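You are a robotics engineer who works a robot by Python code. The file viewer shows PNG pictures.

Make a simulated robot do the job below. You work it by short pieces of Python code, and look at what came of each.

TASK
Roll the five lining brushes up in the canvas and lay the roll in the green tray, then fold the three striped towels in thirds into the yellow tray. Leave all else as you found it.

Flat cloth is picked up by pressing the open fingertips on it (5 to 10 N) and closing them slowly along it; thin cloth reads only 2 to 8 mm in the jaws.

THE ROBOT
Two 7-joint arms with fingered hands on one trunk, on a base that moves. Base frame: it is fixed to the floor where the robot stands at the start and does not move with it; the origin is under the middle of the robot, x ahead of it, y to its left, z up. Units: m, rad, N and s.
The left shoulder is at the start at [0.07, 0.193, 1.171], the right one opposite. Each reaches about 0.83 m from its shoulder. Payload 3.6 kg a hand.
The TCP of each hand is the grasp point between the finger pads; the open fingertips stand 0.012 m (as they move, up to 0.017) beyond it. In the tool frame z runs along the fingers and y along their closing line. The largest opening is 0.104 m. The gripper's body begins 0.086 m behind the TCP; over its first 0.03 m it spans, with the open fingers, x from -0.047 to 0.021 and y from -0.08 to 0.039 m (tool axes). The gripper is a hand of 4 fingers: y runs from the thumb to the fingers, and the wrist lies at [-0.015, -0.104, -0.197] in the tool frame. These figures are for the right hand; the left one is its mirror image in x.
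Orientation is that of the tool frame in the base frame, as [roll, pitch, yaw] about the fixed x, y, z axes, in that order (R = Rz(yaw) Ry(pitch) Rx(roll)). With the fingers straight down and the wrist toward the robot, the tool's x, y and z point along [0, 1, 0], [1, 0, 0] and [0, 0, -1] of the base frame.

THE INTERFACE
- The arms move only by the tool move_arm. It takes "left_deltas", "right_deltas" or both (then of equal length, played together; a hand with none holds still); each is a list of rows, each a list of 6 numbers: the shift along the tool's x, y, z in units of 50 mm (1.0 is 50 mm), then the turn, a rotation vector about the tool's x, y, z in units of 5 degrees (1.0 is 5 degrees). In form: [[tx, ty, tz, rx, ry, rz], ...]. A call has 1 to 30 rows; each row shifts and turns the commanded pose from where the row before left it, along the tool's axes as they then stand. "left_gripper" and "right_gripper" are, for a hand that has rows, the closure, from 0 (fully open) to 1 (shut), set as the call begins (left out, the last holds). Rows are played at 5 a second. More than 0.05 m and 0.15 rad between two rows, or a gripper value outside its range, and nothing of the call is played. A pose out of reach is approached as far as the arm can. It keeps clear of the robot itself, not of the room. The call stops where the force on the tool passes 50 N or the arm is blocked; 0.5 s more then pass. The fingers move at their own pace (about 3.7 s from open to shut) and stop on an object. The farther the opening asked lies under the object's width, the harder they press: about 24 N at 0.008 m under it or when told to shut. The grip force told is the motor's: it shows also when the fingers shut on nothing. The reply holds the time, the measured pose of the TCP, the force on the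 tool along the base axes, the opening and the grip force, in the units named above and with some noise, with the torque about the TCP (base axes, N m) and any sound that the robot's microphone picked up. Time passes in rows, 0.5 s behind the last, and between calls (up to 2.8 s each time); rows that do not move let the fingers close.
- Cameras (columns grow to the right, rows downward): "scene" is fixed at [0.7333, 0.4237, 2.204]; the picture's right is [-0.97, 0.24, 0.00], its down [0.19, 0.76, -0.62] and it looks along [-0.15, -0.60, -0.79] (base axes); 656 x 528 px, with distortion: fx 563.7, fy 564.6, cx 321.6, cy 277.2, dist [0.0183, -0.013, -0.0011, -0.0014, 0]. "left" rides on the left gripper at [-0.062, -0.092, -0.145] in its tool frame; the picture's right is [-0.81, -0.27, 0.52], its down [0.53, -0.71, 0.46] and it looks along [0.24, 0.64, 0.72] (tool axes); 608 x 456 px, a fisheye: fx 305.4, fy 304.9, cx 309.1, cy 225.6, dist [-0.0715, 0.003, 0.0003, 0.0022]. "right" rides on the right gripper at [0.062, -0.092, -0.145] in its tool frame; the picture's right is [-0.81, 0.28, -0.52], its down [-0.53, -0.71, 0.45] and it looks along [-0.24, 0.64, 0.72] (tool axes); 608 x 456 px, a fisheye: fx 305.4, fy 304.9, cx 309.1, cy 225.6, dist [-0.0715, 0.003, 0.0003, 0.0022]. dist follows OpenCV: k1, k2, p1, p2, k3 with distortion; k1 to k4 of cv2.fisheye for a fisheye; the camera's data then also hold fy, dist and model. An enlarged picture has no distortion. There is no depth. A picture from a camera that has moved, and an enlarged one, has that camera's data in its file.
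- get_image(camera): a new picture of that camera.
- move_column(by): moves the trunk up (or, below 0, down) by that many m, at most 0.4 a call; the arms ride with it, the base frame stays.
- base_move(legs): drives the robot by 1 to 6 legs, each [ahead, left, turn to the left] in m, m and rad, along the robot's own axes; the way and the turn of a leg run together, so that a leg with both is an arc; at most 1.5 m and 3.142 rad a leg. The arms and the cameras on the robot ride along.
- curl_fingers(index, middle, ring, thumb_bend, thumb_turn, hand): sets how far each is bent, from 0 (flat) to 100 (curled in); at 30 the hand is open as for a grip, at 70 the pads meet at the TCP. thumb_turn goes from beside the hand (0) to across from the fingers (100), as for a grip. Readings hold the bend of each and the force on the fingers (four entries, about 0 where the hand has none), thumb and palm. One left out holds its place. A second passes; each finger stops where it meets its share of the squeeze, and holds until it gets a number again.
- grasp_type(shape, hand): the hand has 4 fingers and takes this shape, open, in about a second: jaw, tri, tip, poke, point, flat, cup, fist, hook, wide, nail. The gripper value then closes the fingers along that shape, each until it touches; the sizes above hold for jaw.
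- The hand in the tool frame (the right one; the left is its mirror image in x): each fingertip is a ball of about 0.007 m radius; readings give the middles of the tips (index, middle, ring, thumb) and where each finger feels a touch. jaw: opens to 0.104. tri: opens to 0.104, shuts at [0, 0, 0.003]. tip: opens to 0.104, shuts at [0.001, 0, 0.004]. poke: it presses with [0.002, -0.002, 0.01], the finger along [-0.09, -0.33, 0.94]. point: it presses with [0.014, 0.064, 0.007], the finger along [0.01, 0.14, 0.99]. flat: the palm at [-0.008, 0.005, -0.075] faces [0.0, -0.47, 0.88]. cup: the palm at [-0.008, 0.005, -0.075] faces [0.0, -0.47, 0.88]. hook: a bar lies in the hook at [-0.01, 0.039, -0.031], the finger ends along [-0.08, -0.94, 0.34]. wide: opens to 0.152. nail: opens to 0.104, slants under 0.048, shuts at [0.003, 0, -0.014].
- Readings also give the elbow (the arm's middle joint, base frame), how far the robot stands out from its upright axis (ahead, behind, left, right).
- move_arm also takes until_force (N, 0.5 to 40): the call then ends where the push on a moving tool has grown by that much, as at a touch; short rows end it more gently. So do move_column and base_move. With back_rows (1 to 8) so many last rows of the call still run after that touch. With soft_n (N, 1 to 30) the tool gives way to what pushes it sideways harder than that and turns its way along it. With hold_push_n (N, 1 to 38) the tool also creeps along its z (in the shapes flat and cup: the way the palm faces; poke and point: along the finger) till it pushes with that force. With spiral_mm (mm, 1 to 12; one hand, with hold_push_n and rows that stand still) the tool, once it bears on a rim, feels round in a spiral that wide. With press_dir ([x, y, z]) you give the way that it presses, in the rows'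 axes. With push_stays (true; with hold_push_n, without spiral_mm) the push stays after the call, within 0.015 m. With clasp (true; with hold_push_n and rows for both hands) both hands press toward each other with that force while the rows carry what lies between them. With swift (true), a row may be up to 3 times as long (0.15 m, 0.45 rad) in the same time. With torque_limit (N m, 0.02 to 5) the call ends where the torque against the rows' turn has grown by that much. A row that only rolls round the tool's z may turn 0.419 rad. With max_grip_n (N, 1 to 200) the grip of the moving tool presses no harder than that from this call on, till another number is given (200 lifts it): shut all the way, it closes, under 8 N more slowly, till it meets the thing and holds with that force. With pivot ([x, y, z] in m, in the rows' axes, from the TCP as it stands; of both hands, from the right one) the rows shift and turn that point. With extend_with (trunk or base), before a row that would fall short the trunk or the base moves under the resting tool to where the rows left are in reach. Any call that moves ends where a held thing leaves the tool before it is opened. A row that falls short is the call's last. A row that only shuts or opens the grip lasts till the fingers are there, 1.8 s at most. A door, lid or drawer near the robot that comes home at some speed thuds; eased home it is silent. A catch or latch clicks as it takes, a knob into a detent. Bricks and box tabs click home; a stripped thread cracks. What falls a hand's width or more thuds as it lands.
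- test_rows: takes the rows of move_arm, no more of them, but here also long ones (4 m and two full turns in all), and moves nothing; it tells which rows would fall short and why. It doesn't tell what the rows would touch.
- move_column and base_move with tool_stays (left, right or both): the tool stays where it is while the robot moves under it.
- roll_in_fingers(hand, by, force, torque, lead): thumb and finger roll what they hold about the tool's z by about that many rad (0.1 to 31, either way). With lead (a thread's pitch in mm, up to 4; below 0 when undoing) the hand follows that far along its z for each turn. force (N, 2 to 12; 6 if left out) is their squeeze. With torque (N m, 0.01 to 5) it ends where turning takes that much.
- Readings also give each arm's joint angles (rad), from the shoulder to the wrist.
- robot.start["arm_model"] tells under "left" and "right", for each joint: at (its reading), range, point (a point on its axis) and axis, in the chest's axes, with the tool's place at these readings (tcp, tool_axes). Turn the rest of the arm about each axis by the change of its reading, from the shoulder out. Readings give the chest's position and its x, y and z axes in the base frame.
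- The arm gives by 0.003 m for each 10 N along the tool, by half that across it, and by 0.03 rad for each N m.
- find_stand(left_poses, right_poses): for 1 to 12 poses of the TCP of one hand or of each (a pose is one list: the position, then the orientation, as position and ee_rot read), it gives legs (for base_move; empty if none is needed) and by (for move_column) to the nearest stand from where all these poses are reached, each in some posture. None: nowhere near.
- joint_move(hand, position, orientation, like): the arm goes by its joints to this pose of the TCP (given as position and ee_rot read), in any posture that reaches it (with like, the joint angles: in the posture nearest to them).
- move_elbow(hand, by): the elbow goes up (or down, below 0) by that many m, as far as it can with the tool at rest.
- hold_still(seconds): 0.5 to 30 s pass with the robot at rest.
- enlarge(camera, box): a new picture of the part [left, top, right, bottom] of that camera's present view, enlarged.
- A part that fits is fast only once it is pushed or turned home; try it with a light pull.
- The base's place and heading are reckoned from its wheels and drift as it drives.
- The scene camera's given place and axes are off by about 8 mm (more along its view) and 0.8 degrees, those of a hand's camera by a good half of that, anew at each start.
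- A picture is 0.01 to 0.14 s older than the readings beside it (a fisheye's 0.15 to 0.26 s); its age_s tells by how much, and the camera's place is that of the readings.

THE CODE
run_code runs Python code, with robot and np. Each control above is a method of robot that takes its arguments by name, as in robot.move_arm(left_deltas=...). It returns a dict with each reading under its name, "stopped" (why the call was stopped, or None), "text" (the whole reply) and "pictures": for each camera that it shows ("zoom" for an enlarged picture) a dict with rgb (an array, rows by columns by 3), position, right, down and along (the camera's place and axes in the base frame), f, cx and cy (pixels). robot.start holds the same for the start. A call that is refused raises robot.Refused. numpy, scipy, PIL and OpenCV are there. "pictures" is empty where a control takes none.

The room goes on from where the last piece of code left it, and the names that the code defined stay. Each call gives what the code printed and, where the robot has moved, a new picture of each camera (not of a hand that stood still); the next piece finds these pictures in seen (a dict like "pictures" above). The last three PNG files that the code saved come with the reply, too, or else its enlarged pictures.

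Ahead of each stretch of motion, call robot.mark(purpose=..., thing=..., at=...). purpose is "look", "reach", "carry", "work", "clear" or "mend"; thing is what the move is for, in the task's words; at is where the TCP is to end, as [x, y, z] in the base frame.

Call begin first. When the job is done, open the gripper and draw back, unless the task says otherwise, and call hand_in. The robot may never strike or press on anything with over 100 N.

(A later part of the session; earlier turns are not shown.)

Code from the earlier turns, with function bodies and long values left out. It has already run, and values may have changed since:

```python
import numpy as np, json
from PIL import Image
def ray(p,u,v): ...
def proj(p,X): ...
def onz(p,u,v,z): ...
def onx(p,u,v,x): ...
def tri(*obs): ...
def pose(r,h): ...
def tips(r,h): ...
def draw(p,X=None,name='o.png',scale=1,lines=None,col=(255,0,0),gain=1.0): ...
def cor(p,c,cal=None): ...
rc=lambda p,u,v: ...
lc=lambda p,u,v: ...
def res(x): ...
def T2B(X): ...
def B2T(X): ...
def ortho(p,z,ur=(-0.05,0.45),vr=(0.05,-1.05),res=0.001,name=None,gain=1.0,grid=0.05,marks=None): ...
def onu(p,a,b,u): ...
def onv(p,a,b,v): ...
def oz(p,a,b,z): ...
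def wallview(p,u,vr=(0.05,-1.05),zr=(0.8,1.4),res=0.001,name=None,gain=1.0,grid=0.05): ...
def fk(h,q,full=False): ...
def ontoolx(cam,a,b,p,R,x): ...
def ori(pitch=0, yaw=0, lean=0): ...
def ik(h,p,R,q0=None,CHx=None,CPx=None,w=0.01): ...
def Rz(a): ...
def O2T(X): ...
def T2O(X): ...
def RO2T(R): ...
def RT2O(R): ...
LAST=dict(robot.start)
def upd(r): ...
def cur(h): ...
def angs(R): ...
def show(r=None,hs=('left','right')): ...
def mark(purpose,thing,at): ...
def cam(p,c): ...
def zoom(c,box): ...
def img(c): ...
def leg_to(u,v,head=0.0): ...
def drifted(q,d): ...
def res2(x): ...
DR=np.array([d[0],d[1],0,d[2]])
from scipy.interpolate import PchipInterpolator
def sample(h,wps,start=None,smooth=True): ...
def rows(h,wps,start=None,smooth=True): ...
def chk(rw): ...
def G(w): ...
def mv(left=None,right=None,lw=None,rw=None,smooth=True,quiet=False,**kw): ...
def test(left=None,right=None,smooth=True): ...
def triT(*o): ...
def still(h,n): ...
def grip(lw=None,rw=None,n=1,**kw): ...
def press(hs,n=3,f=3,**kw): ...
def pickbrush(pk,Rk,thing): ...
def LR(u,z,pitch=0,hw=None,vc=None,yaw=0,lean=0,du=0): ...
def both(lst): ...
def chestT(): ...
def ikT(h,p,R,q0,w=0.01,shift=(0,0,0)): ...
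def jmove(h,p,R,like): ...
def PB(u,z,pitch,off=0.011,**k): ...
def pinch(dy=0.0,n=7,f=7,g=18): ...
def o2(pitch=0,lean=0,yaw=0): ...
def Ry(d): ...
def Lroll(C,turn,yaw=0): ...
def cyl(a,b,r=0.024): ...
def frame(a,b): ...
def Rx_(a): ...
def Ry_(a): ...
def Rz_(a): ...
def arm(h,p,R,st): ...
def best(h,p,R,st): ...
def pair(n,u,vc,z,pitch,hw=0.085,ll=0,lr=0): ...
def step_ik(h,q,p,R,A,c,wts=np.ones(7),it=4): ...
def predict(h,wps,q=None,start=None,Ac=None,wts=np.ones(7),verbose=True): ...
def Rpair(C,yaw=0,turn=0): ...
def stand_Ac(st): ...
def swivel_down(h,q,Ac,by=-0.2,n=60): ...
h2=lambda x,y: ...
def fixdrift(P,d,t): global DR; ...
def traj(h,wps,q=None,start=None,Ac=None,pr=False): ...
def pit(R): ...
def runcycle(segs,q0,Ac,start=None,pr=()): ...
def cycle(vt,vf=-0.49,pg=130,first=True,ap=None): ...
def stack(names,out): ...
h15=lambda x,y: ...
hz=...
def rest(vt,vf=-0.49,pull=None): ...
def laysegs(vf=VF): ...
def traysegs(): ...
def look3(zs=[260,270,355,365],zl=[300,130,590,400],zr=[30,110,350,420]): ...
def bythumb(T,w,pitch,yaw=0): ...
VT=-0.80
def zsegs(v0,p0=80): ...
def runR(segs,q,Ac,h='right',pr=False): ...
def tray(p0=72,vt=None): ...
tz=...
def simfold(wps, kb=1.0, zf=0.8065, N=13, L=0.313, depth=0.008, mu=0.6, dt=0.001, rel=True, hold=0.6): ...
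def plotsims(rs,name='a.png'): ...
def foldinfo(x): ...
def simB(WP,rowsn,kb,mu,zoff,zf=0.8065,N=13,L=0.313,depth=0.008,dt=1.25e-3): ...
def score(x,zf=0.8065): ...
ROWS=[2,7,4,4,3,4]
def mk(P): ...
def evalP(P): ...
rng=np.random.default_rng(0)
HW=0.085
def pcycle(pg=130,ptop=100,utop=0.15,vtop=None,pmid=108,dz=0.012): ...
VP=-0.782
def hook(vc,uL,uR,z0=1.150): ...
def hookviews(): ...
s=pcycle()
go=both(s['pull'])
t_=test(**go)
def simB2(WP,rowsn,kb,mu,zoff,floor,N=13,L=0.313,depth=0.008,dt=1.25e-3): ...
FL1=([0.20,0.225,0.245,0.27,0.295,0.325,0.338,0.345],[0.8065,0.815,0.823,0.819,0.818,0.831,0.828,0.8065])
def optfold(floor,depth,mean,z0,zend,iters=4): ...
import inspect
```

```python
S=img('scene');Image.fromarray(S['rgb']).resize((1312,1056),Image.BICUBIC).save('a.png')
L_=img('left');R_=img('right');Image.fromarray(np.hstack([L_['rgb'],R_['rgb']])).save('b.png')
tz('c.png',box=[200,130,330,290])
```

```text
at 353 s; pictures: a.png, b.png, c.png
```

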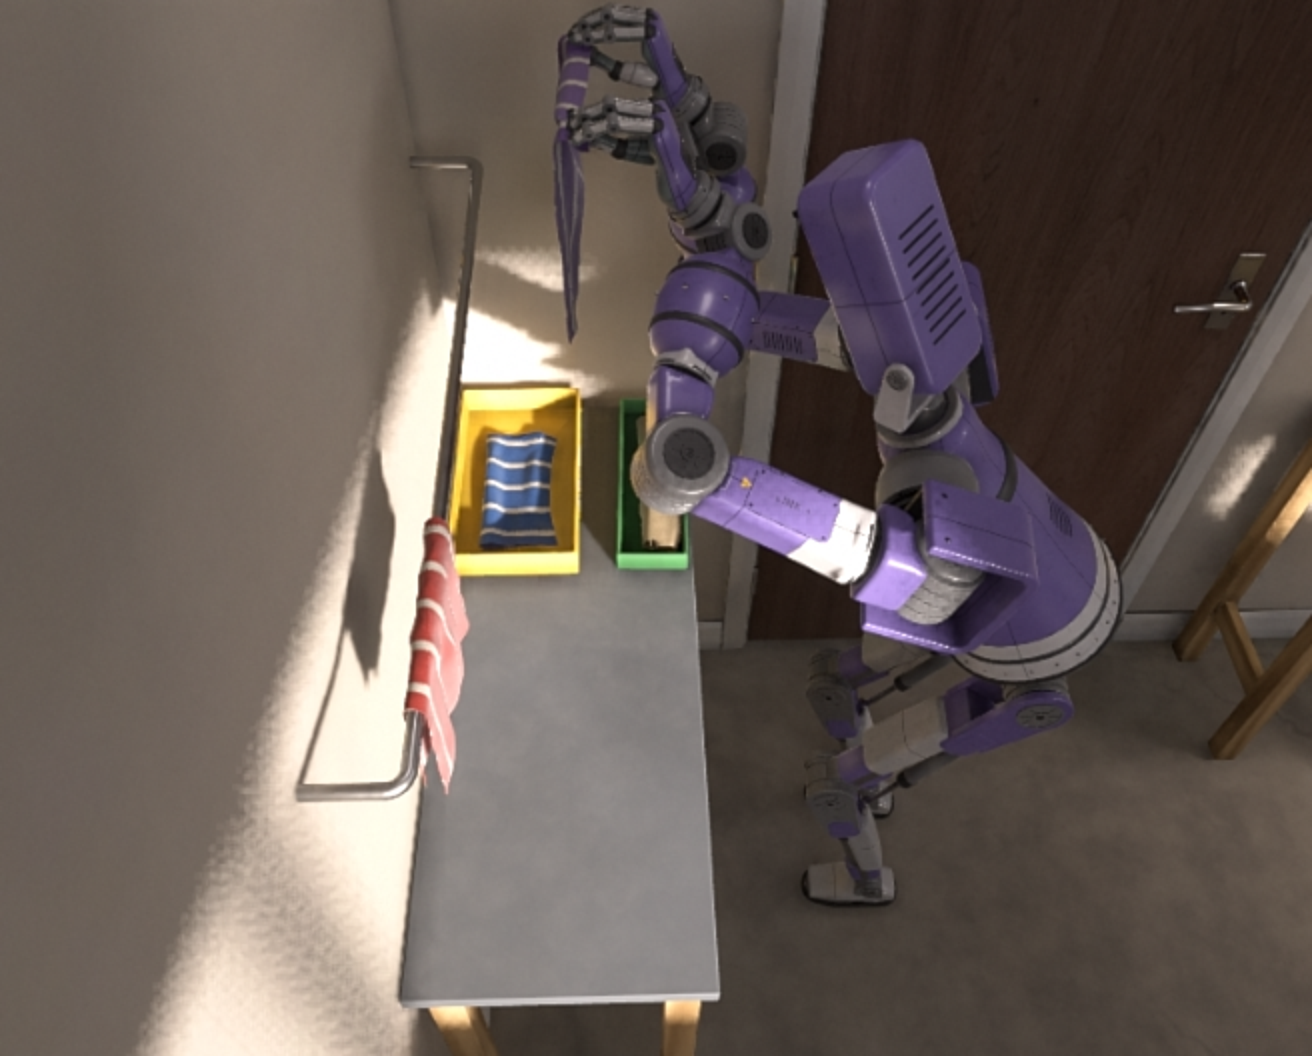

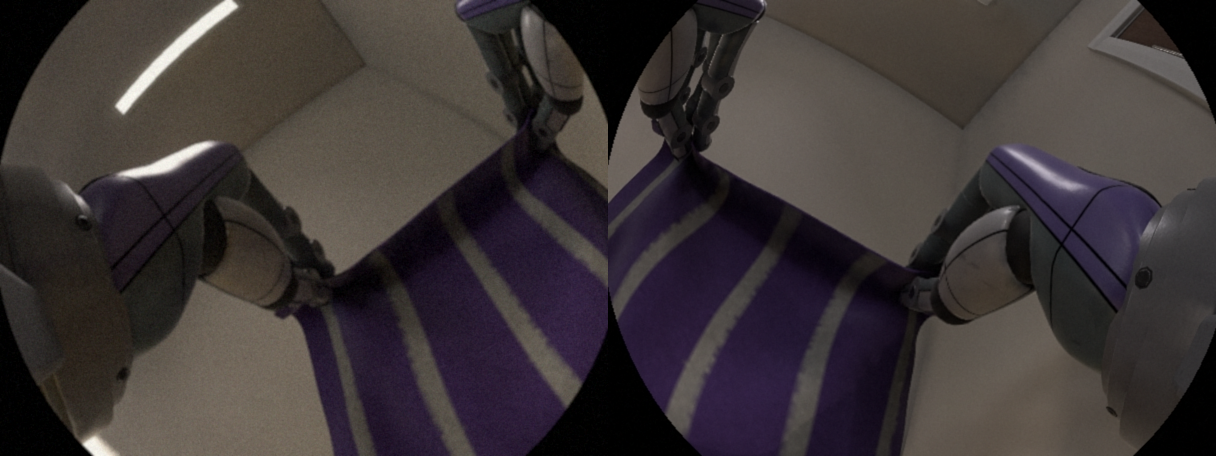

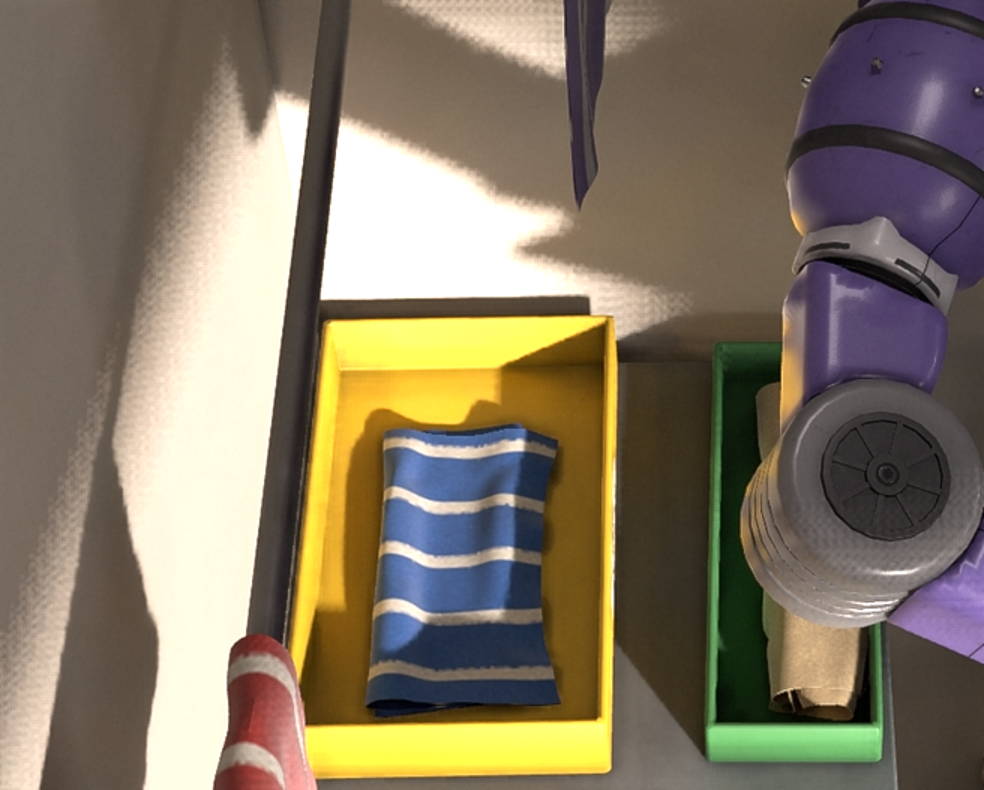

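```python
DZR=-0.005
def LQ(u,z,p,vc=None,dzr=None):
    l,r_=LR(u,z,p,vc=VT if vc is None else vc);d=DZR if dzr is None else dzr
    return (l[0]+[0,0,-d/2],l[1]),(r_[0]+[0,0,d/2],r_[1])
segs={'down':[(LQ(0.22,1.32,72,vc=(VP+VT)/2),8),(LQ(0.326,1.142,66),9)],
 'A':[(LQ(0.314,1.126,65),2),(LQ(0.208,1.017,52),7)],'B':[(LQ(0.294,0.987,45),4),(LQ(0.338,0.939,35),4)],'C':[(LQ(0.296,0.907,28),3),(LQ(0.253,0.85,22),4)],
 'rel':[(LQ(0.25,0.852,17),2),(LQ(0.245,0.857,12),4),(LQ(0.235,0.879,14),2),(LQ(0.24,0.93,24),3)]}
q0={h:LAST[h+'_joint angles'] for h in('left','right')}
res=runcycle(segs,q0,chestT(),pr=('down',))
r=test(**both(segs['down']))
```

```text
l [ 0.157 -0.698  1.493]   97 [ 2.32 -0.03 -1.18  1.69 -0.52 -1.61  1.06] el [ 0.05 -0.42  1.26] wr [-0.03 -0.68  1.37] e 0.000 m 0.37 dq 0.05
l [ 0.165 -0.699  1.467]   93 [ 2.28 -0.03 -1.19  1.72 -0.5  -1.65  1.06] el [ 0.05 -0.43  1.25] wr [-0.03 -0.68  1.35] e 0.000 m 0.36 dq 0.04
l [ 0.173 -0.7    1.441]   90 [ 2.24 -0.03 -1.19  1.73 -0.49 -1.68  1.06] el [ 0.06 -0.43  1.24] wr [-0.02 -0.69  1.34] e 0.000 m 0.33 dq 0.04
l [ 0.182 -0.701  1.416]   86 [ 2.2  -0.03 -1.2   1.74 -0.47 -1.71  1.07] el [ 0.06 -0.43  1.23] wr [-0.02 -0.69  1.33] e 0.000 m 0.30 dq 0.04
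l [ 0.191 -0.703  1.392]   83 [ 2.16 -0.04 -1.2   1.75 -0.45 -1.73  1.08] el [ 0.06 -0.43  1.21] wr [-0.02 -0.69  1.31] e 0.000 m 0.28 dq 0.04
l [ 0.2   -0.704  1.368]   79 [ 2.12 -0.04 -1.2   1.75 -0.43 -1.74  1.08] el [ 0.06 -0.43  1.2 ] wr [-0.01 -0.69  1.3 ] e 0.000 m 0.27 dq 0.04
l [ 0.21  -0.705  1.345]   76 [ 2.08 -0.04 -1.2   1.74 -0.41 -1.75  1.09] el [ 0.06 -0.43  1.19] wr [-0.01 -0.69  1.29] e 0.000 m 0.26 dq 0.04
l [ 0.22  -0.706  1.322]   72 [ 2.05 -0.04 -1.2   1.73 -0.39 -1.75  1.1 ] el [ 0.06 -0.43  1.18] wr [ 0.   -0.69  1.28] e 0.000 m 0.26 dq 0.04
l [ 0.23  -0.707  1.301]   71 [ 2.01 -0.03 -1.23  1.72 -0.41 -1.73  1.14] el [ 0.06 -0.43  1.17] wr [ 0.01 -0.69  1.26] e 0.000 m 0.27 dq 0.04
l [ 0.241 -0.708  1.279]   71 [ 1.97 -0.01 -1.25  1.71 -0.43 -1.71  1.17] el [ 0.06 -0.42  1.15] wr [ 0.02 -0.69  1.25] e 0.000 m 0.30 dq 0.04
l [ 0.252 -0.709  1.258]   70 [ 1.94 -0.   -1.27  1.69 -0.44 -1.69  1.21] el [ 0.06 -0.42  1.14] wr [ 0.03 -0.69  1.23] e 0.000 m 0.32 dq 0.04
l [ 0.264 -0.71   1.238]   69 [ 1.91  0.   -1.3   1.66 -0.46 -1.66  1.25] el [ 0.06 -0.42  1.13] wr [ 0.04 -0.7   1.21] e 0.000 m 0.35 dq 0.04
l [ 0.275 -0.711  1.218]   69 [ 1.88  0.01 -1.31  1.62 -0.47 -1.63  1.28] el [ 0.06 -0.42  1.12] wr [ 0.05 -0.7   1.19] e 0.000 m 0.38 dq 0.04
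l [ 0.288 -0.712  1.199]   68 [ 1.85  0.01 -1.33  1.58 -0.48 -1.59  1.32] el [ 0.06 -0.41  1.11] wr [ 0.07 -0.7   1.18] e 0.000 m 0.41 dq 0.04
l [ 0.3   -0.713  1.18 ]   67 [ 1.83  0.01 -1.35  1.53 -0.5  -1.55  1.36] el [ 0.06 -0.41  1.11] wr [ 0.08 -0.7   1.16] e 0.000 m 0.41 dq 0.05
l [ 0.313 -0.714  1.162]   67 [ 1.81  0.01 -1.36  1.48 -0.51 -1.51  1.4 ] el [ 0.06 -0.41  1.1 ] wr [ 0.09 -0.7   1.14] e 0.000 m 0.41 dq 0.05
l [ 0.326 -0.715  1.144]   66 [ 1.79  0.   -1.37  1.42 -0.51 -1.47  1.44] el [ 0.06 -0.42  1.09] wr [ 0.1  -0.7   1.13] e 0.000 m 0.40 dq 0.06
l down   [ 1.79  0.   -1.37  1.42 -0.51 -1.47  1.44] el [ 0.06 -0.42  1.09] elv -0.43 elz 1.09 wrz 1.13 e 0.000 m 0.26 dq 0.06
l A      [ 1.55 -0.   -1.47  1.73 -0.51 -1.8   1.4 ] el [ 0.03 -0.42  1.02] elv -0.42 elz 1.02 wrz 1.06 e 0.000 m 0.21 dq 0.05
l B      [ 1.59 -0.06 -1.3   1.17 -0.2  -1.31  1.41] el [ 0.03 -0.43  1.04] elv -0.43 elz 1.03 wrz 1.04 e 0.000 m 0.29 dq 0.08
l C      [ 1.43 -0.03 -1.32  1.33 -0.12 -1.45  1.42] el [ 0.01 -0.42  0.99] elv -0.43 elz 0.99 wrz 1.00 e 0.000 m 0.35 dq 0.05
l rel    [ 1.52 -0.02 -1.27  1.51 -0.07 -1.64  1.34] el [ 0.03 -0.42  1.02] elv -0.43 elz 1.00 wrz 1.00 e 0.000 m 0.35 dq 0.05
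r [ 0.156 -0.869  1.493]   97 [ 1.62  0.42  0.12  2.05  0.48 -0.85  0.13] el [-0.04 -0.89  1.08] wr [-0.03 -0.88  1.37] e 0.000 m 0.47 dq 0.06
r [ 0.164 -0.87   1.465]   93 [ 1.56  0.43  0.13  2.08  0.49 -0.88  0.13] el [-0.05 -0.9   1.06] wr [-0.03 -0.88  1.35] e 0.000 m 0.44 dq 0.06
r [ 0.173 -0.871  1.439]   90 [ 1.5   0.44  0.14  2.1   0.5  -0.9   0.14] el [-0.06 -0.9   1.05] wr [-0.03 -0.89  1.34] e 0.000 m 0.42 dq 0.06
r [ 0.182 -0.872  1.413]   86 [ 1.45  0.45  0.14  2.11  0.51 -0.93  0.14] el [-0.07 -0.9   1.04] wr [-0.02 -0.89  1.32] e 0.000 m 0.40 dq 0.05
r [ 0.191 -0.873  1.388]   83 [ 1.41  0.46  0.14  2.12  0.52 -0.95  0.13] el [-0.07 -0.9   1.03] wr [-0.02 -0.89  1.31] e 0.000 m 0.40 dq 0.05
r [ 0.2   -0.874  1.364]   79 [ 1.37  0.46  0.14  2.12  0.53 -0.96  0.13] el [-0.08 -0.9   1.02] wr [-0.01 -0.89  1.3 ] e 0.000 m 0.40 dq 0.04
r [ 0.21  -0.875  1.34 ]   76 [ 1.33  0.47  0.13  2.11  0.54 -0.98  0.13] el [-0.09 -0.9   1.01] wr [-0.01 -0.89  1.29] e 0.000 m 0.40 dq 0.03
r [ 0.22  -0.876  1.318]   72 [ 1.31  0.47  0.12  2.1   0.54 -1.    0.12] el [-0.09 -0.9   1.01] wr [ 0.   -0.89  1.28] e 0.000 m 0.42 dq 0.03
r [ 0.23  -0.877  1.295]   71 [ 1.25  0.46  0.12  2.08  0.53 -0.95  0.1 ] el [-0.1  -0.9   0.99] wr [ 0.01 -0.89  1.26] e 0.000 m 0.43 dq 0.05
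r [ 0.241 -0.878  1.274]   71 [ 1.2   0.45  0.12  2.06  0.53 -0.89  0.08] el [-0.11 -0.89  0.98] wr [ 0.02 -0.89  1.24] e 0.000 m 0.45 dq 0.05
r [ 0.252 -0.879  1.253]   70 [ 1.16  0.44  0.11  2.03  0.53 -0.84  0.05] el [-0.11 -0.89  0.97] wr [ 0.03 -0.89  1.22] e 0.000 m 0.48 dq 0.05
r [ 0.264 -0.88   1.232]   69 [ 1.13  0.43  0.1   2.    0.53 -0.78  0.03] el [-0.12 -0.89  0.96] wr [ 0.04 -0.89  1.2 ] e 0.000 m 0.52 dq 0.05
r [ 0.275 -0.881  1.213]   69 [ 1.11  0.42  0.09  1.96  0.53 -0.73  0.01] el [-0.12 -0.88  0.96] wr [ 0.05 -0.9   1.19] e 0.000 m 0.56 dq 0.05
r [ 0.288 -0.882  1.193]   68 [ 1.09  0.41  0.07  1.91  0.53 -0.67 -0.02] el [-0.13 -0.88  0.95] wr [ 0.07 -0.9   1.17] e 0.000 m 0.61 dq 0.05
r [ 0.3   -0.883  1.175]   67 [ 1.08  0.4   0.05  1.85  0.54 -0.62 -0.04] el [-0.13 -0.88  0.95] wr [ 0.08 -0.9   1.15] e 0.000 m 0.66 dq 0.05
r [ 0.313 -0.884  1.157]   67 [ 1.07  0.4   0.03  1.8   0.55 -0.57 -0.07] el [-0.13 -0.88  0.95] wr [ 0.09 -0.9   1.14] e 0.000 m 0.72 dq 0.06
r [ 0.326 -0.885  1.14 ]   66 [ 1.08  0.4   0.    1.73  0.56 -0.52 -0.09] el [-0.13 -0.87  0.95] wr [ 0.1  -0.9   1.12] e 0.000 m 0.78 dq 0.06
r down   [ 1.08  0.4   0.    1.73  0.56 -0.52 -0.09] el [-0.13 -0.87  0.95] elv -0.90 elz 0.95 wrz 1.12 e 0.000 m 0.40 dq 0.06
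r A      [ 0.59  0.47  0.17  2.1   0.59 -0.66 -0.02] el [-0.26 -0.88  0.9 ] elv -0.88 elz 0.90 wrz 1.05 e 0.000 m 0.41 dq 0.09
r B      [ 1.04  0.39 -0.1   1.48  0.53 -0.75 -0.09] el [-0.13 -0.87  0.94] elv -0.88 elz 0.90 wrz 1.04 e 0.000 m 0.50 dq 0.09
r C      [ 0.8   0.45 -0.07  1.65  0.52 -0.9  -0.03] el [-0.2  -0.88  0.91] elv -0.88 elz 0.91 wrz 0.99 e 0.000 m 0.81 dq 0.05
r rel    [ 0.85  0.5  -0.02  1.84  0.54 -1.09  0.04] el [-0.19 -0.89  0.93] elv -0.89 elz 0.92 wrz 1.00 e 0.000 m 0.67 dq 0.06
L (17, 0.0279, 0.061)
R (17, 0.0287, 0.061)
every row is in reach
left fingertips at the last pose, as now bent (base frame): [[0.729, -0.731, 1.146], [0.732, -0.713, 1.145], [0.731, -0.695, 1.144], [0.727, -0.722, 1.136]]
right fingertips at the last pose, as now bent (base frame): [[0.699, -0.888, 1.141], [0.695, -0.902, 1.139], [0.688, -0.918, 1.14], [0.693, -0.893, 1.132]]
at 354 s; pictures: scene
```

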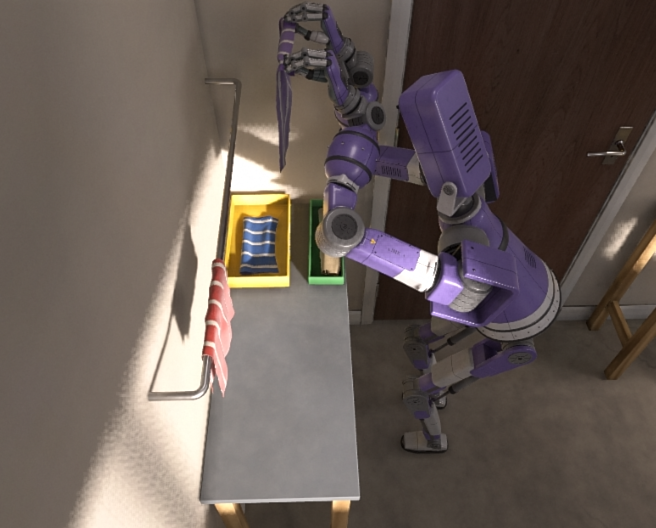

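```python
mark('carry','purple striped towel',[0.326,VT,1.142])
r=mv(**both(segs['down']))
Z=tz('a.png',box=[215,165,305,290]);hz(g=1.8)
```

```text
t 358.4 stopped None
  left [ 0.3265 -0.7153  1.1447] pitch/yaw/lean [66.  -0.1  0.1] w 0.0 gf 18.1 F [ 1.  -4.6 -1.3] ff [0.1, 0.0, 0.0, 0.0, 0.0, 0.0]
     q [1.82, 0.01, -1.408, 1.419, -0.478, -1.484, 1.466] elbow [ 0.06 -0.41  1.1 ]
  right [ 0.3271 -0.8864  1.1395] pitch/yaw/lean [65.9 -0.1 -0.2] w 0.0 gf 18.0 F [-0.3  2.1  0.1] ff [0.0, 0.0, 0.0, 0.0, 0.1, 0.0]
     q [1.084, 0.407, -0.003, 1.726, 0.559, -0.513, -0.08] elbow [-0.13 -0.88  0.95]
at 359 s; pictures: scene, right, left, a.png, b.png
```

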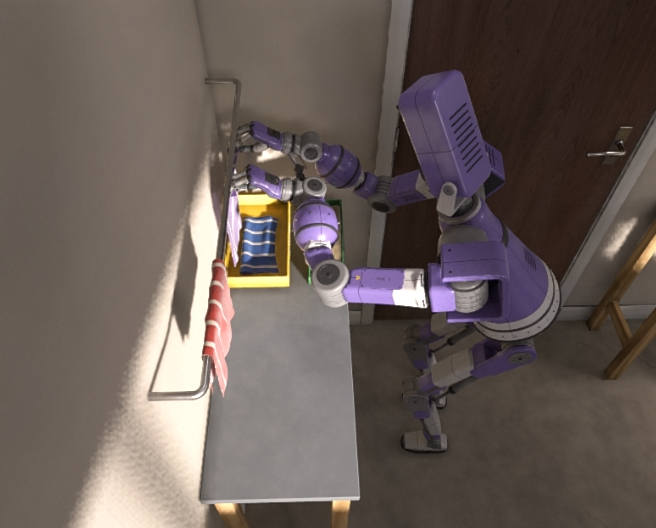

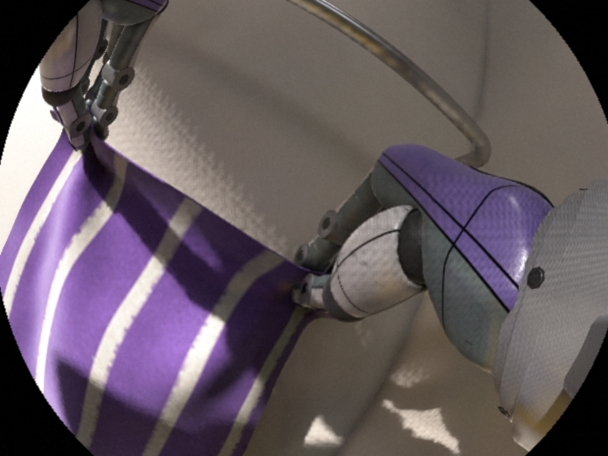

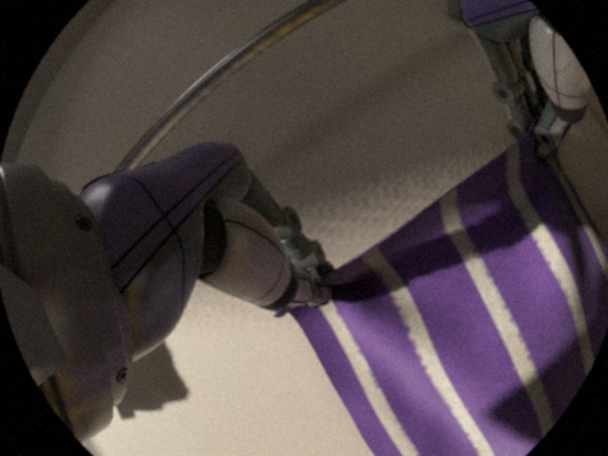

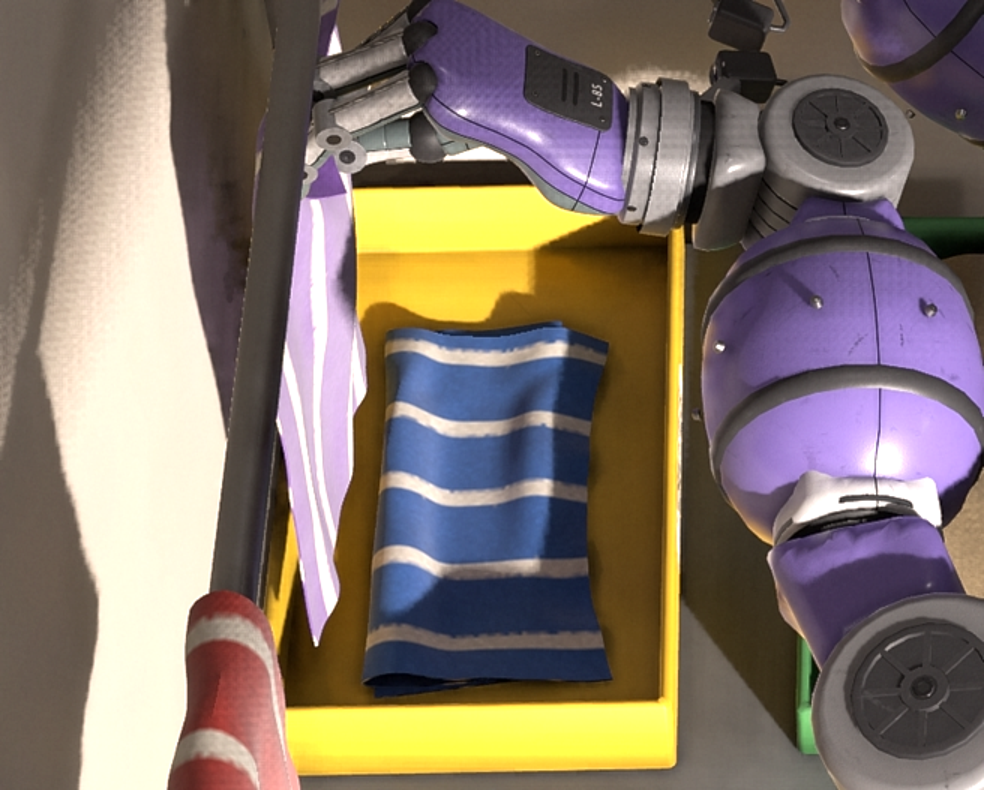

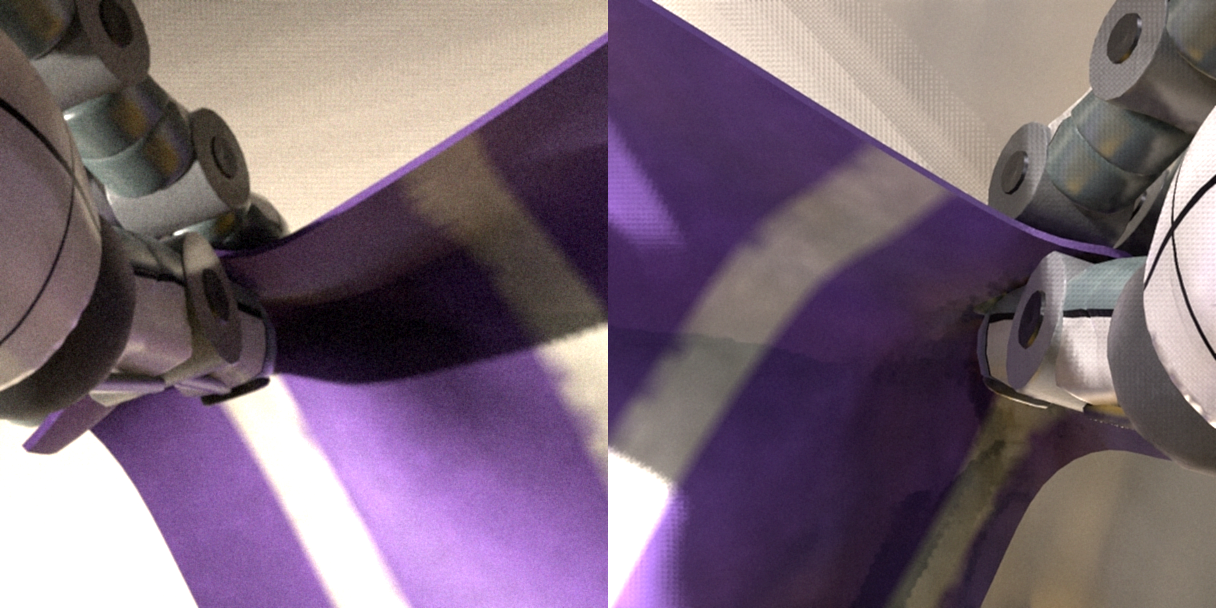

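```python
ims=[]
for i in range(3):
    Z=zoom('scene',[220,200,300,290]);ims.append(np.clip(Z['rgb']*1.2,0,255).astype(np.uint8))
print(ims[0].shape)
Image.fromarray(np.hstack(ims)).save('a.png')
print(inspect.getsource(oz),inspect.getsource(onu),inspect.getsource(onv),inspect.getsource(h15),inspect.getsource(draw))
```

```text
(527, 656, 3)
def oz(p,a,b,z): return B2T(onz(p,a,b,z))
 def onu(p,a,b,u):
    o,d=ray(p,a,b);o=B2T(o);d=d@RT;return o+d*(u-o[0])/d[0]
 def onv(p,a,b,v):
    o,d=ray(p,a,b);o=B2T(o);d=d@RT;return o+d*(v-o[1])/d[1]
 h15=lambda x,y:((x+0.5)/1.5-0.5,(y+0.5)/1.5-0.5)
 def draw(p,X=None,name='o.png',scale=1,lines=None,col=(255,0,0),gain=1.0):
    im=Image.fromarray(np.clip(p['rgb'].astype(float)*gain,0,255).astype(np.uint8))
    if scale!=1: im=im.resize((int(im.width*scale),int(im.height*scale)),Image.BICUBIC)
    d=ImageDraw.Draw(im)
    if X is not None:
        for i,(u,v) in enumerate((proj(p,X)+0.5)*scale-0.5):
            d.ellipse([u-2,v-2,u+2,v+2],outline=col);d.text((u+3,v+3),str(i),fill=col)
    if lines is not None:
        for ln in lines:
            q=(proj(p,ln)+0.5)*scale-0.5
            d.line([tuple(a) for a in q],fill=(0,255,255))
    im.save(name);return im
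at 360 s; pictures: a.png
```

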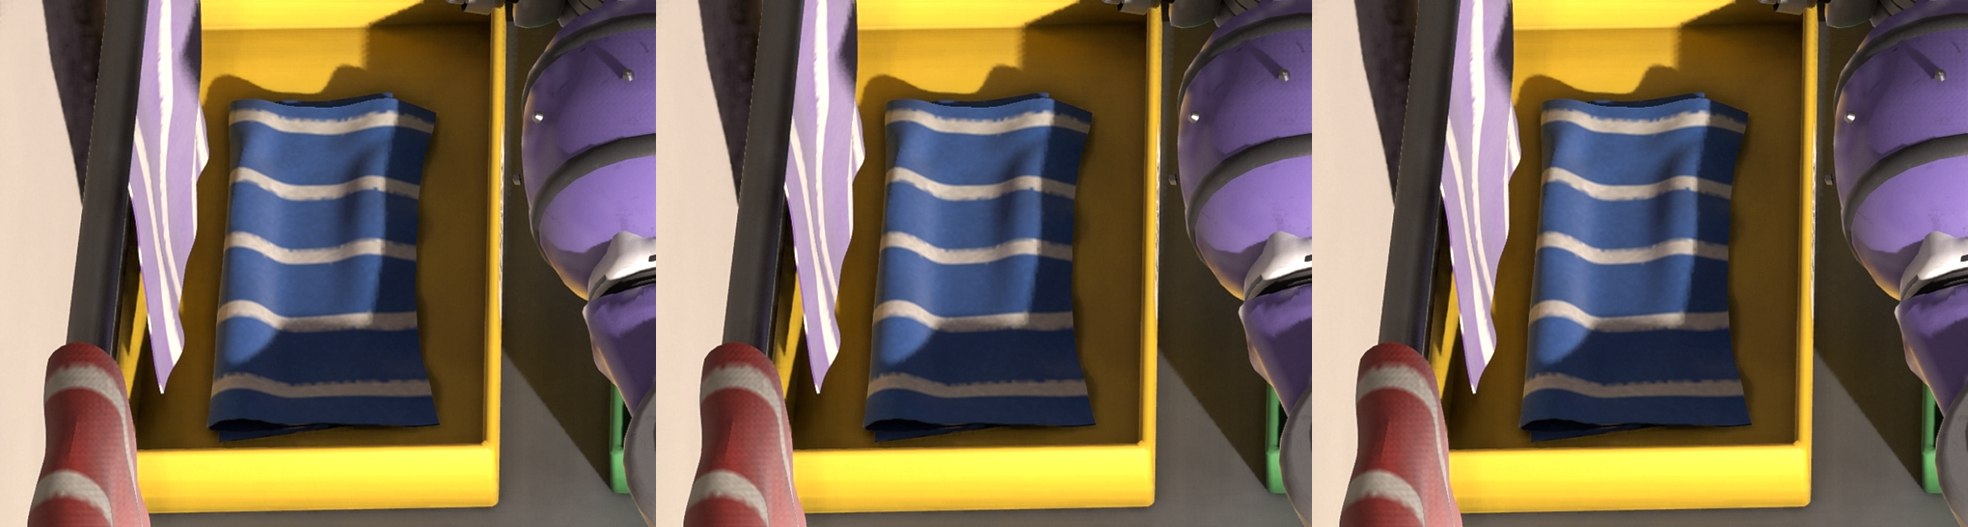

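```python
for px in [(162,393),(182,352),(207,160),(208,427),(230,100),(438,424),(436,113)]:
    print(px,[oz(Z,*px,z).round(3) for z in(0.81,0.83,0.85)],onv(Z,*px,-0.683).round(3))
S=img('scene');Z2=zoom('scene',[220,200,300,290]);Image.fromarray(np.hstack([Z['rgb'],Z2['rgb']])).save('a.png')
L_=img('left');R_=img('right')
print(B2T(L_['position']),B2T(R_['position']))
```

```text
(162, 393) [array([ 0.362, -0.708,  0.81 ]), array([ 0.358, -0.692,  0.83 ]), array([ 0.354, -0.675,  0.85 ])] [ 0.356 -0.683  0.841]
(182, 352) [array([ 0.353, -0.736,  0.81 ]), array([ 0.35, -0.72,  0.83]), array([ 0.346, -0.703,  0.85 ])] [ 0.341 -0.683  0.874]
(207, 160) [array([ 0.349, -0.878,  0.81 ]), array([ 0.346, -0.859,  0.83 ]), array([ 0.342, -0.841,  0.85 ])] [ 0.311 -0.683  1.019]
(208, 427) [array([ 0.336, -0.684,  0.81 ]), array([ 0.332, -0.668,  0.83 ]), array([ 0.329, -0.652,  0.85 ])] [ 0.336 -0.683  0.811]
(230, 100) [array([ 0.339, -0.925,  0.81 ]), array([ 0.336, -0.906,  0.83 ]), array([ 0.332, -0.886,  0.85 ])] [ 0.295 -0.683  1.061]
(438, 424) [array([ 0.213, -0.682,  0.81 ]), array([ 0.211, -0.667,  0.83 ]), array([ 0.209, -0.651,  0.85 ])] [ 0.213 -0.683  0.809]
(436, 113) [array([ 0.22 , -0.911,  0.81 ]), array([ 0.218, -0.892,  0.83 ]), array([ 0.216, -0.873,  0.85 ])] [ 0.198 -0.683  1.049]
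[ 0.1587 -0.7722  1.1181] [ 0.1606 -0.8257  1.1154]
at 360 s; pictures: a.png
```

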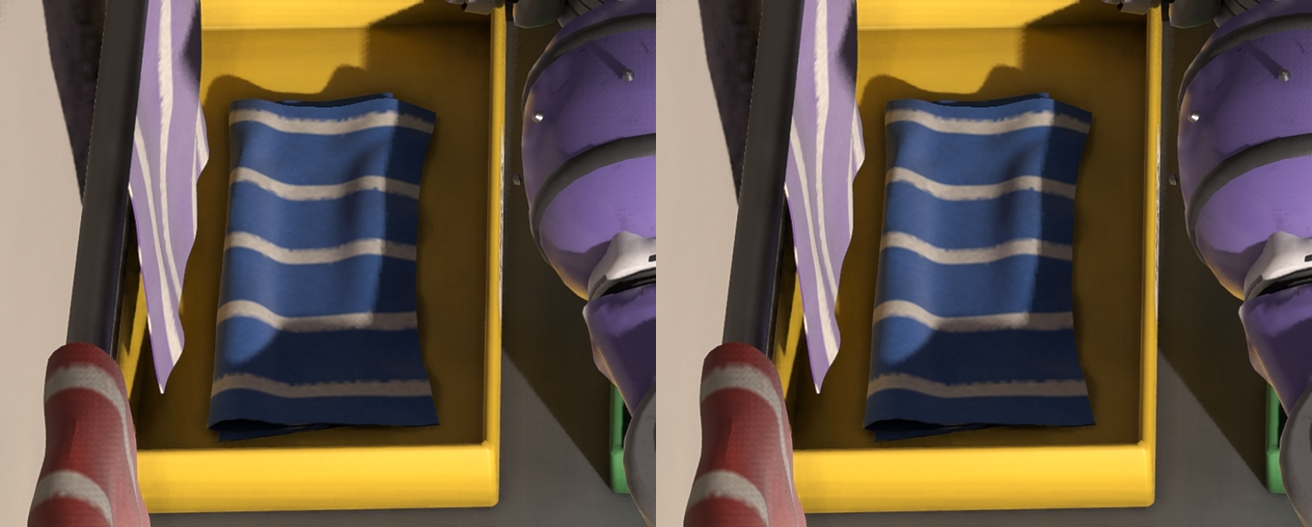

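```python
def simP(W7,conds=[(0.4,0.6,0.0),(0.6,0.9,0.004),(0.9,0.8,-0.003)],floor=FL1,depth=0.012,rowsn=ROWS):
    W_=np.repeat(np.array(W7,float)[None],len(conds),0);C=np.array(conds)
    x,sn=simB2(W_,rowsn,C[:,0],C[:,1],C[:,2],floor,depth=depth)
    return [(str(c),(x[i],sn[:,i])) for i,c in enumerate(conds)]
st=simP([(0.326,1.16,66),(0.326,1.16,66)],rowsn=[8]);print([s[1][1][0][-1].round(3) for s in st])
Wa=[(0.326,1.142,66),(0.314,1.126,65),(0.208,1.017,52),(0.294,0.987,45),(0.338,0.939,35),(0.296,0.907,28),(0.253,0.85,22)]
Wb=[(0.326,1.142,66),(0.304,1.128,65),(0.204,1.017,52),(0.290,0.987,45),(0.336,0.939,35),(0.294,0.907,28),(0.250,0.85,22)]
ra=simP(Wa);rb=simP(Wb)
for s in ra+rb: print(foldinfo(s[1][0]))
plotsims(ra+rb)
```

```text
[array([0.339, 0.861]), array([0.339, 0.865]), array([0.34 , 0.858])]
('turns [5, 9]  u 0.236..0.332 ends 0.236 0.332  top 0.851', array([0.326, 0.237]))
('turns [4, 9]  u 0.236..0.332 ends 0.245 0.331  top 0.845', array([0.332, 0.236]))
('turns [4, 8]  u 0.236..0.354 ends 0.236 0.354  top 0.836', array([0.33 , 0.236]))
('turns [4, 9]  u 0.235..0.329 ends 0.236 0.329  top 0.847', array([0.324, 0.235]))
('turns [5, 10]  u 0.225..0.342 ends 0.225 0.296  top 0.831', array([0.342, 0.225]))
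('turns [5, 9]  u 0.224..0.327 ends 0.224 0.327  top 0.853', array([0.327, 0.233]))
at 360 s; pictures: a.png
```

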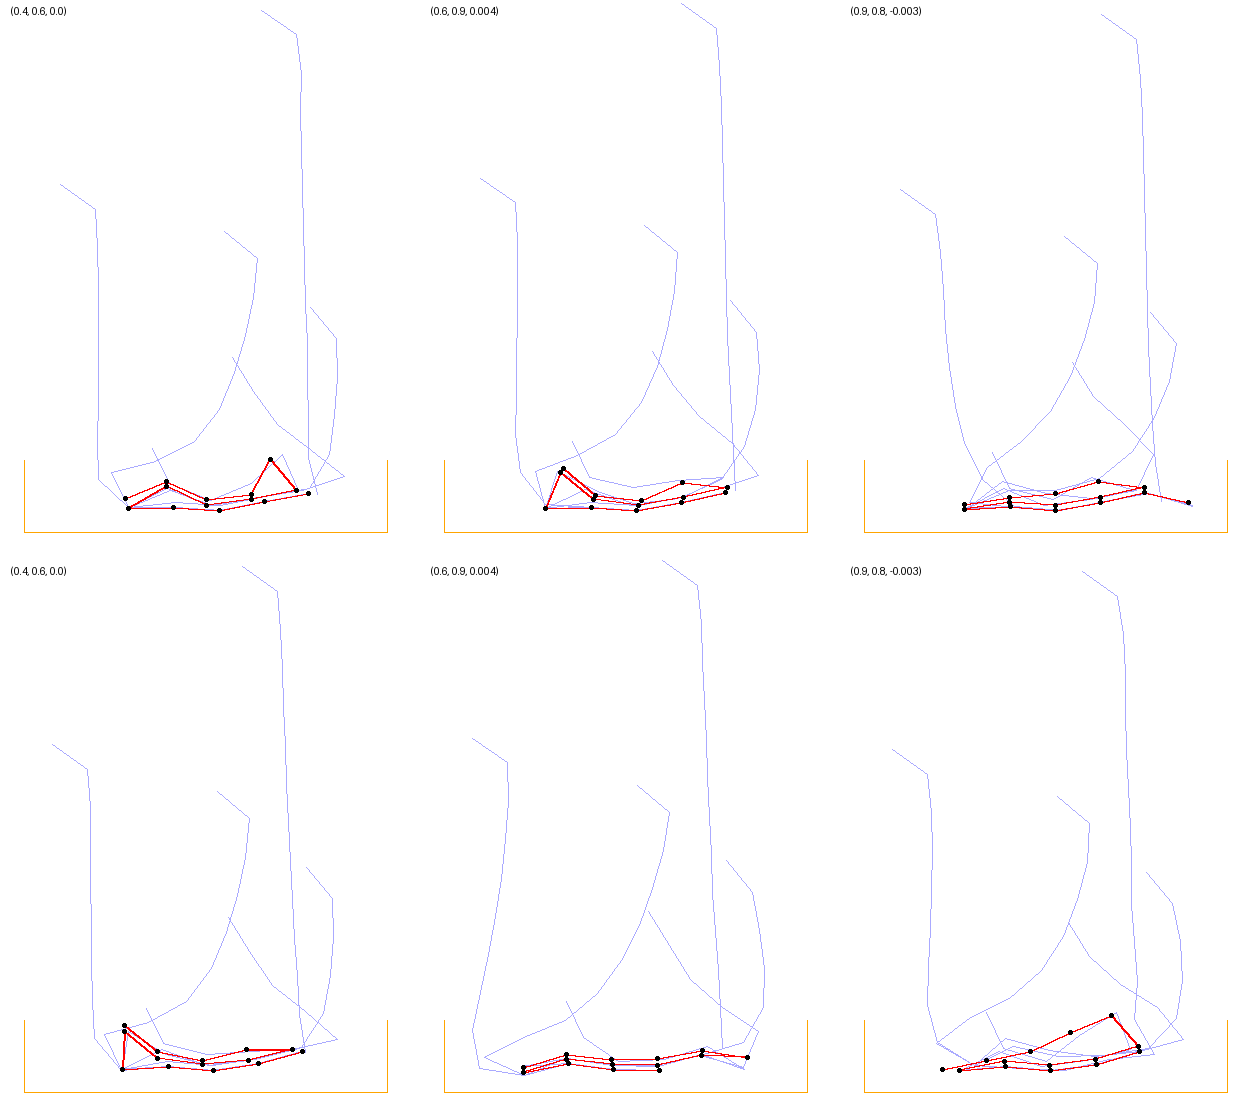

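```python
mark('work','purple striped towel',[0.25,VT,0.85])
go=both([(LQ(0.303,1.129,65),3),(LQ(0.203,1.018,52),7)])
r=mv(**go)
Z=tz('a.png',box=[220,200,300,290],g=1.3)
```

```text
t 362.3 stopped None
  left [ 0.2022 -0.7147  1.0203] pitch/yaw/lean [52.1 -0.   0.1] w 0.0 gf 17.7 F [ 0.2 -3.3 -0.7] ff [0.1, 0.1, 0.1, 0.0, 0.0, 0.0]
     q [1.588, -0.003, -1.506, 1.745, -0.475, -1.836, 1.433] elbow [ 0.03 -0.42  1.03]
  right [ 0.2033 -0.8851  1.0157] pitch/yaw/lean [52.1 -0.   0.1] w 0.0 gf 18.5 F [-0.5  1.1 -0.3] ff [0.0, 0.0, 0.0, 0.1, 0.0, 0.1]
     q [0.574, 0.464, 0.187, 2.119, 0.593, -0.67, -0.024] elbow [-0.26 -0.88  0.9 ]
at 362 s; pictures: scene, right, left, a.png
```

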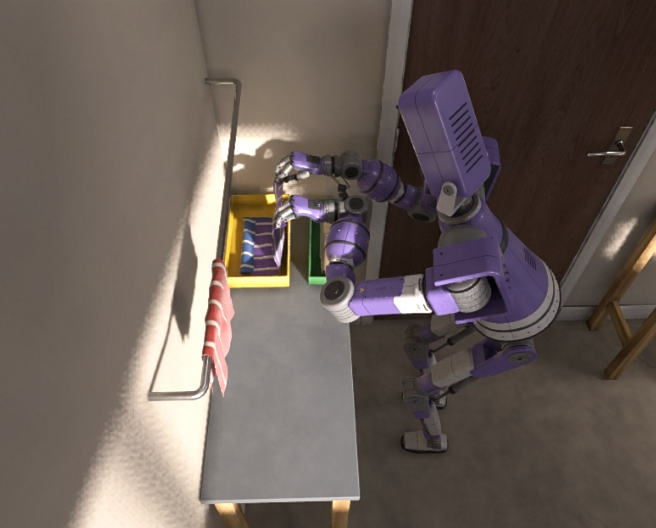

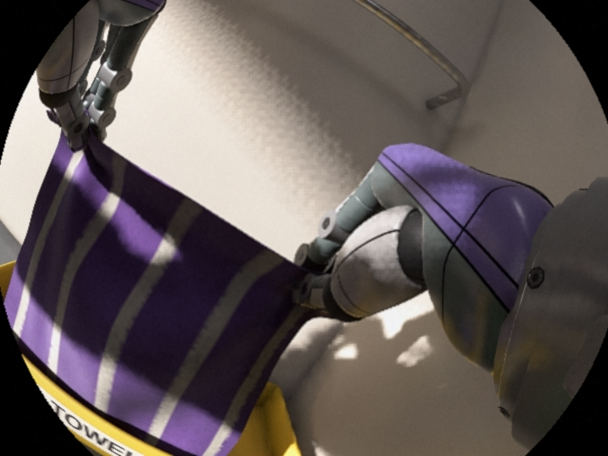

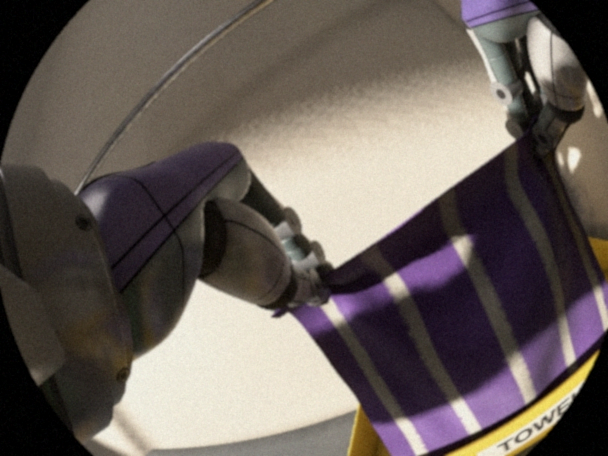

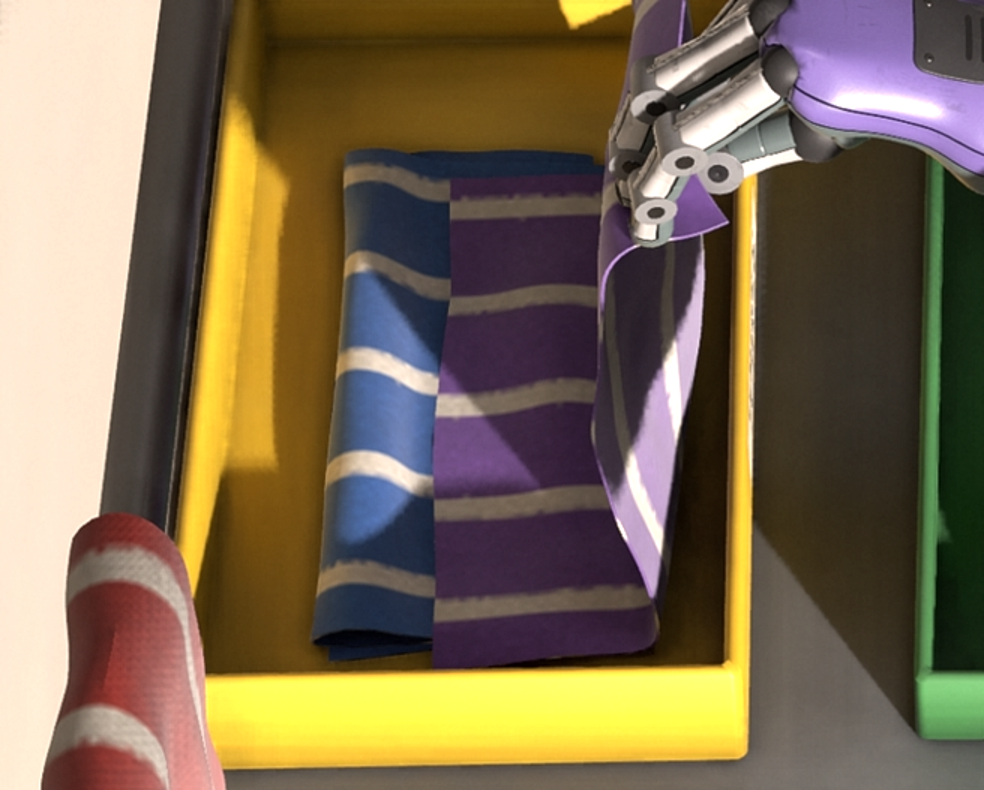

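```python
for px,z in [((433,666),0.816),((450,180),0.82),((440,400),0.82),((645,651),0.812),((659,632),0.825),((656,600),0.84),((313,637),0.82),((724,662),0.85),((738,662),0.85),((748,757),0.8),((752,180),0.85)]:
    print(px,oz(Z,*h15(*px),z).round(3))
for px in [(656,600),(620,520),(594,440),(598,300),(610,262),(728,222),(659,632),(645,651),(540,659),(433,666)]:
    print(px,onv(Z,*h15(*px),-0.677).round(3))
ortho(Z,0.818,(0.15,0.40),(-0.62,-1.0),0.0004,'a.png',gain=1.6,grid=0.02)
```

```text
(433, 666) [ 0.291 -0.666  0.816]
(450, 180) [ 0.297 -0.898  0.82 ]
(440, 400) [ 0.295 -0.787  0.82 ]
(645, 651) [ 0.217 -0.674  0.812]
(659, 632) [ 0.211 -0.673  0.825]
(656, 600) [ 0.211 -0.675  0.84 ]
(313, 637) [ 0.334 -0.678  0.82 ]
(724, 662) [ 0.186 -0.639  0.85 ]
(738, 662) [ 0.181 -0.639  0.85 ]
(748, 757) [ 0.18  -0.635  0.8  ]
(752, 180) [ 0.179 -0.867  0.85 ]
(656, 600) [ 0.211 -0.677  0.837]
(620, 520) [ 0.221 -0.677  0.882]
(594, 440) [ 0.226 -0.677  0.925]
(598, 300) [ 0.22  -0.677  0.995]
(610, 262) [ 0.214 -0.677  1.013]
(728, 222) [ 0.175 -0.677  1.03 ]
(659, 632) [ 0.211 -0.677  0.819]
(645, 651) [ 0.217 -0.677  0.809]
(540, 659) [ 0.255 -0.677  0.805]
(433, 666) [ 0.293 -0.677  0.803]
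at 362 s; pictures: a.png
```

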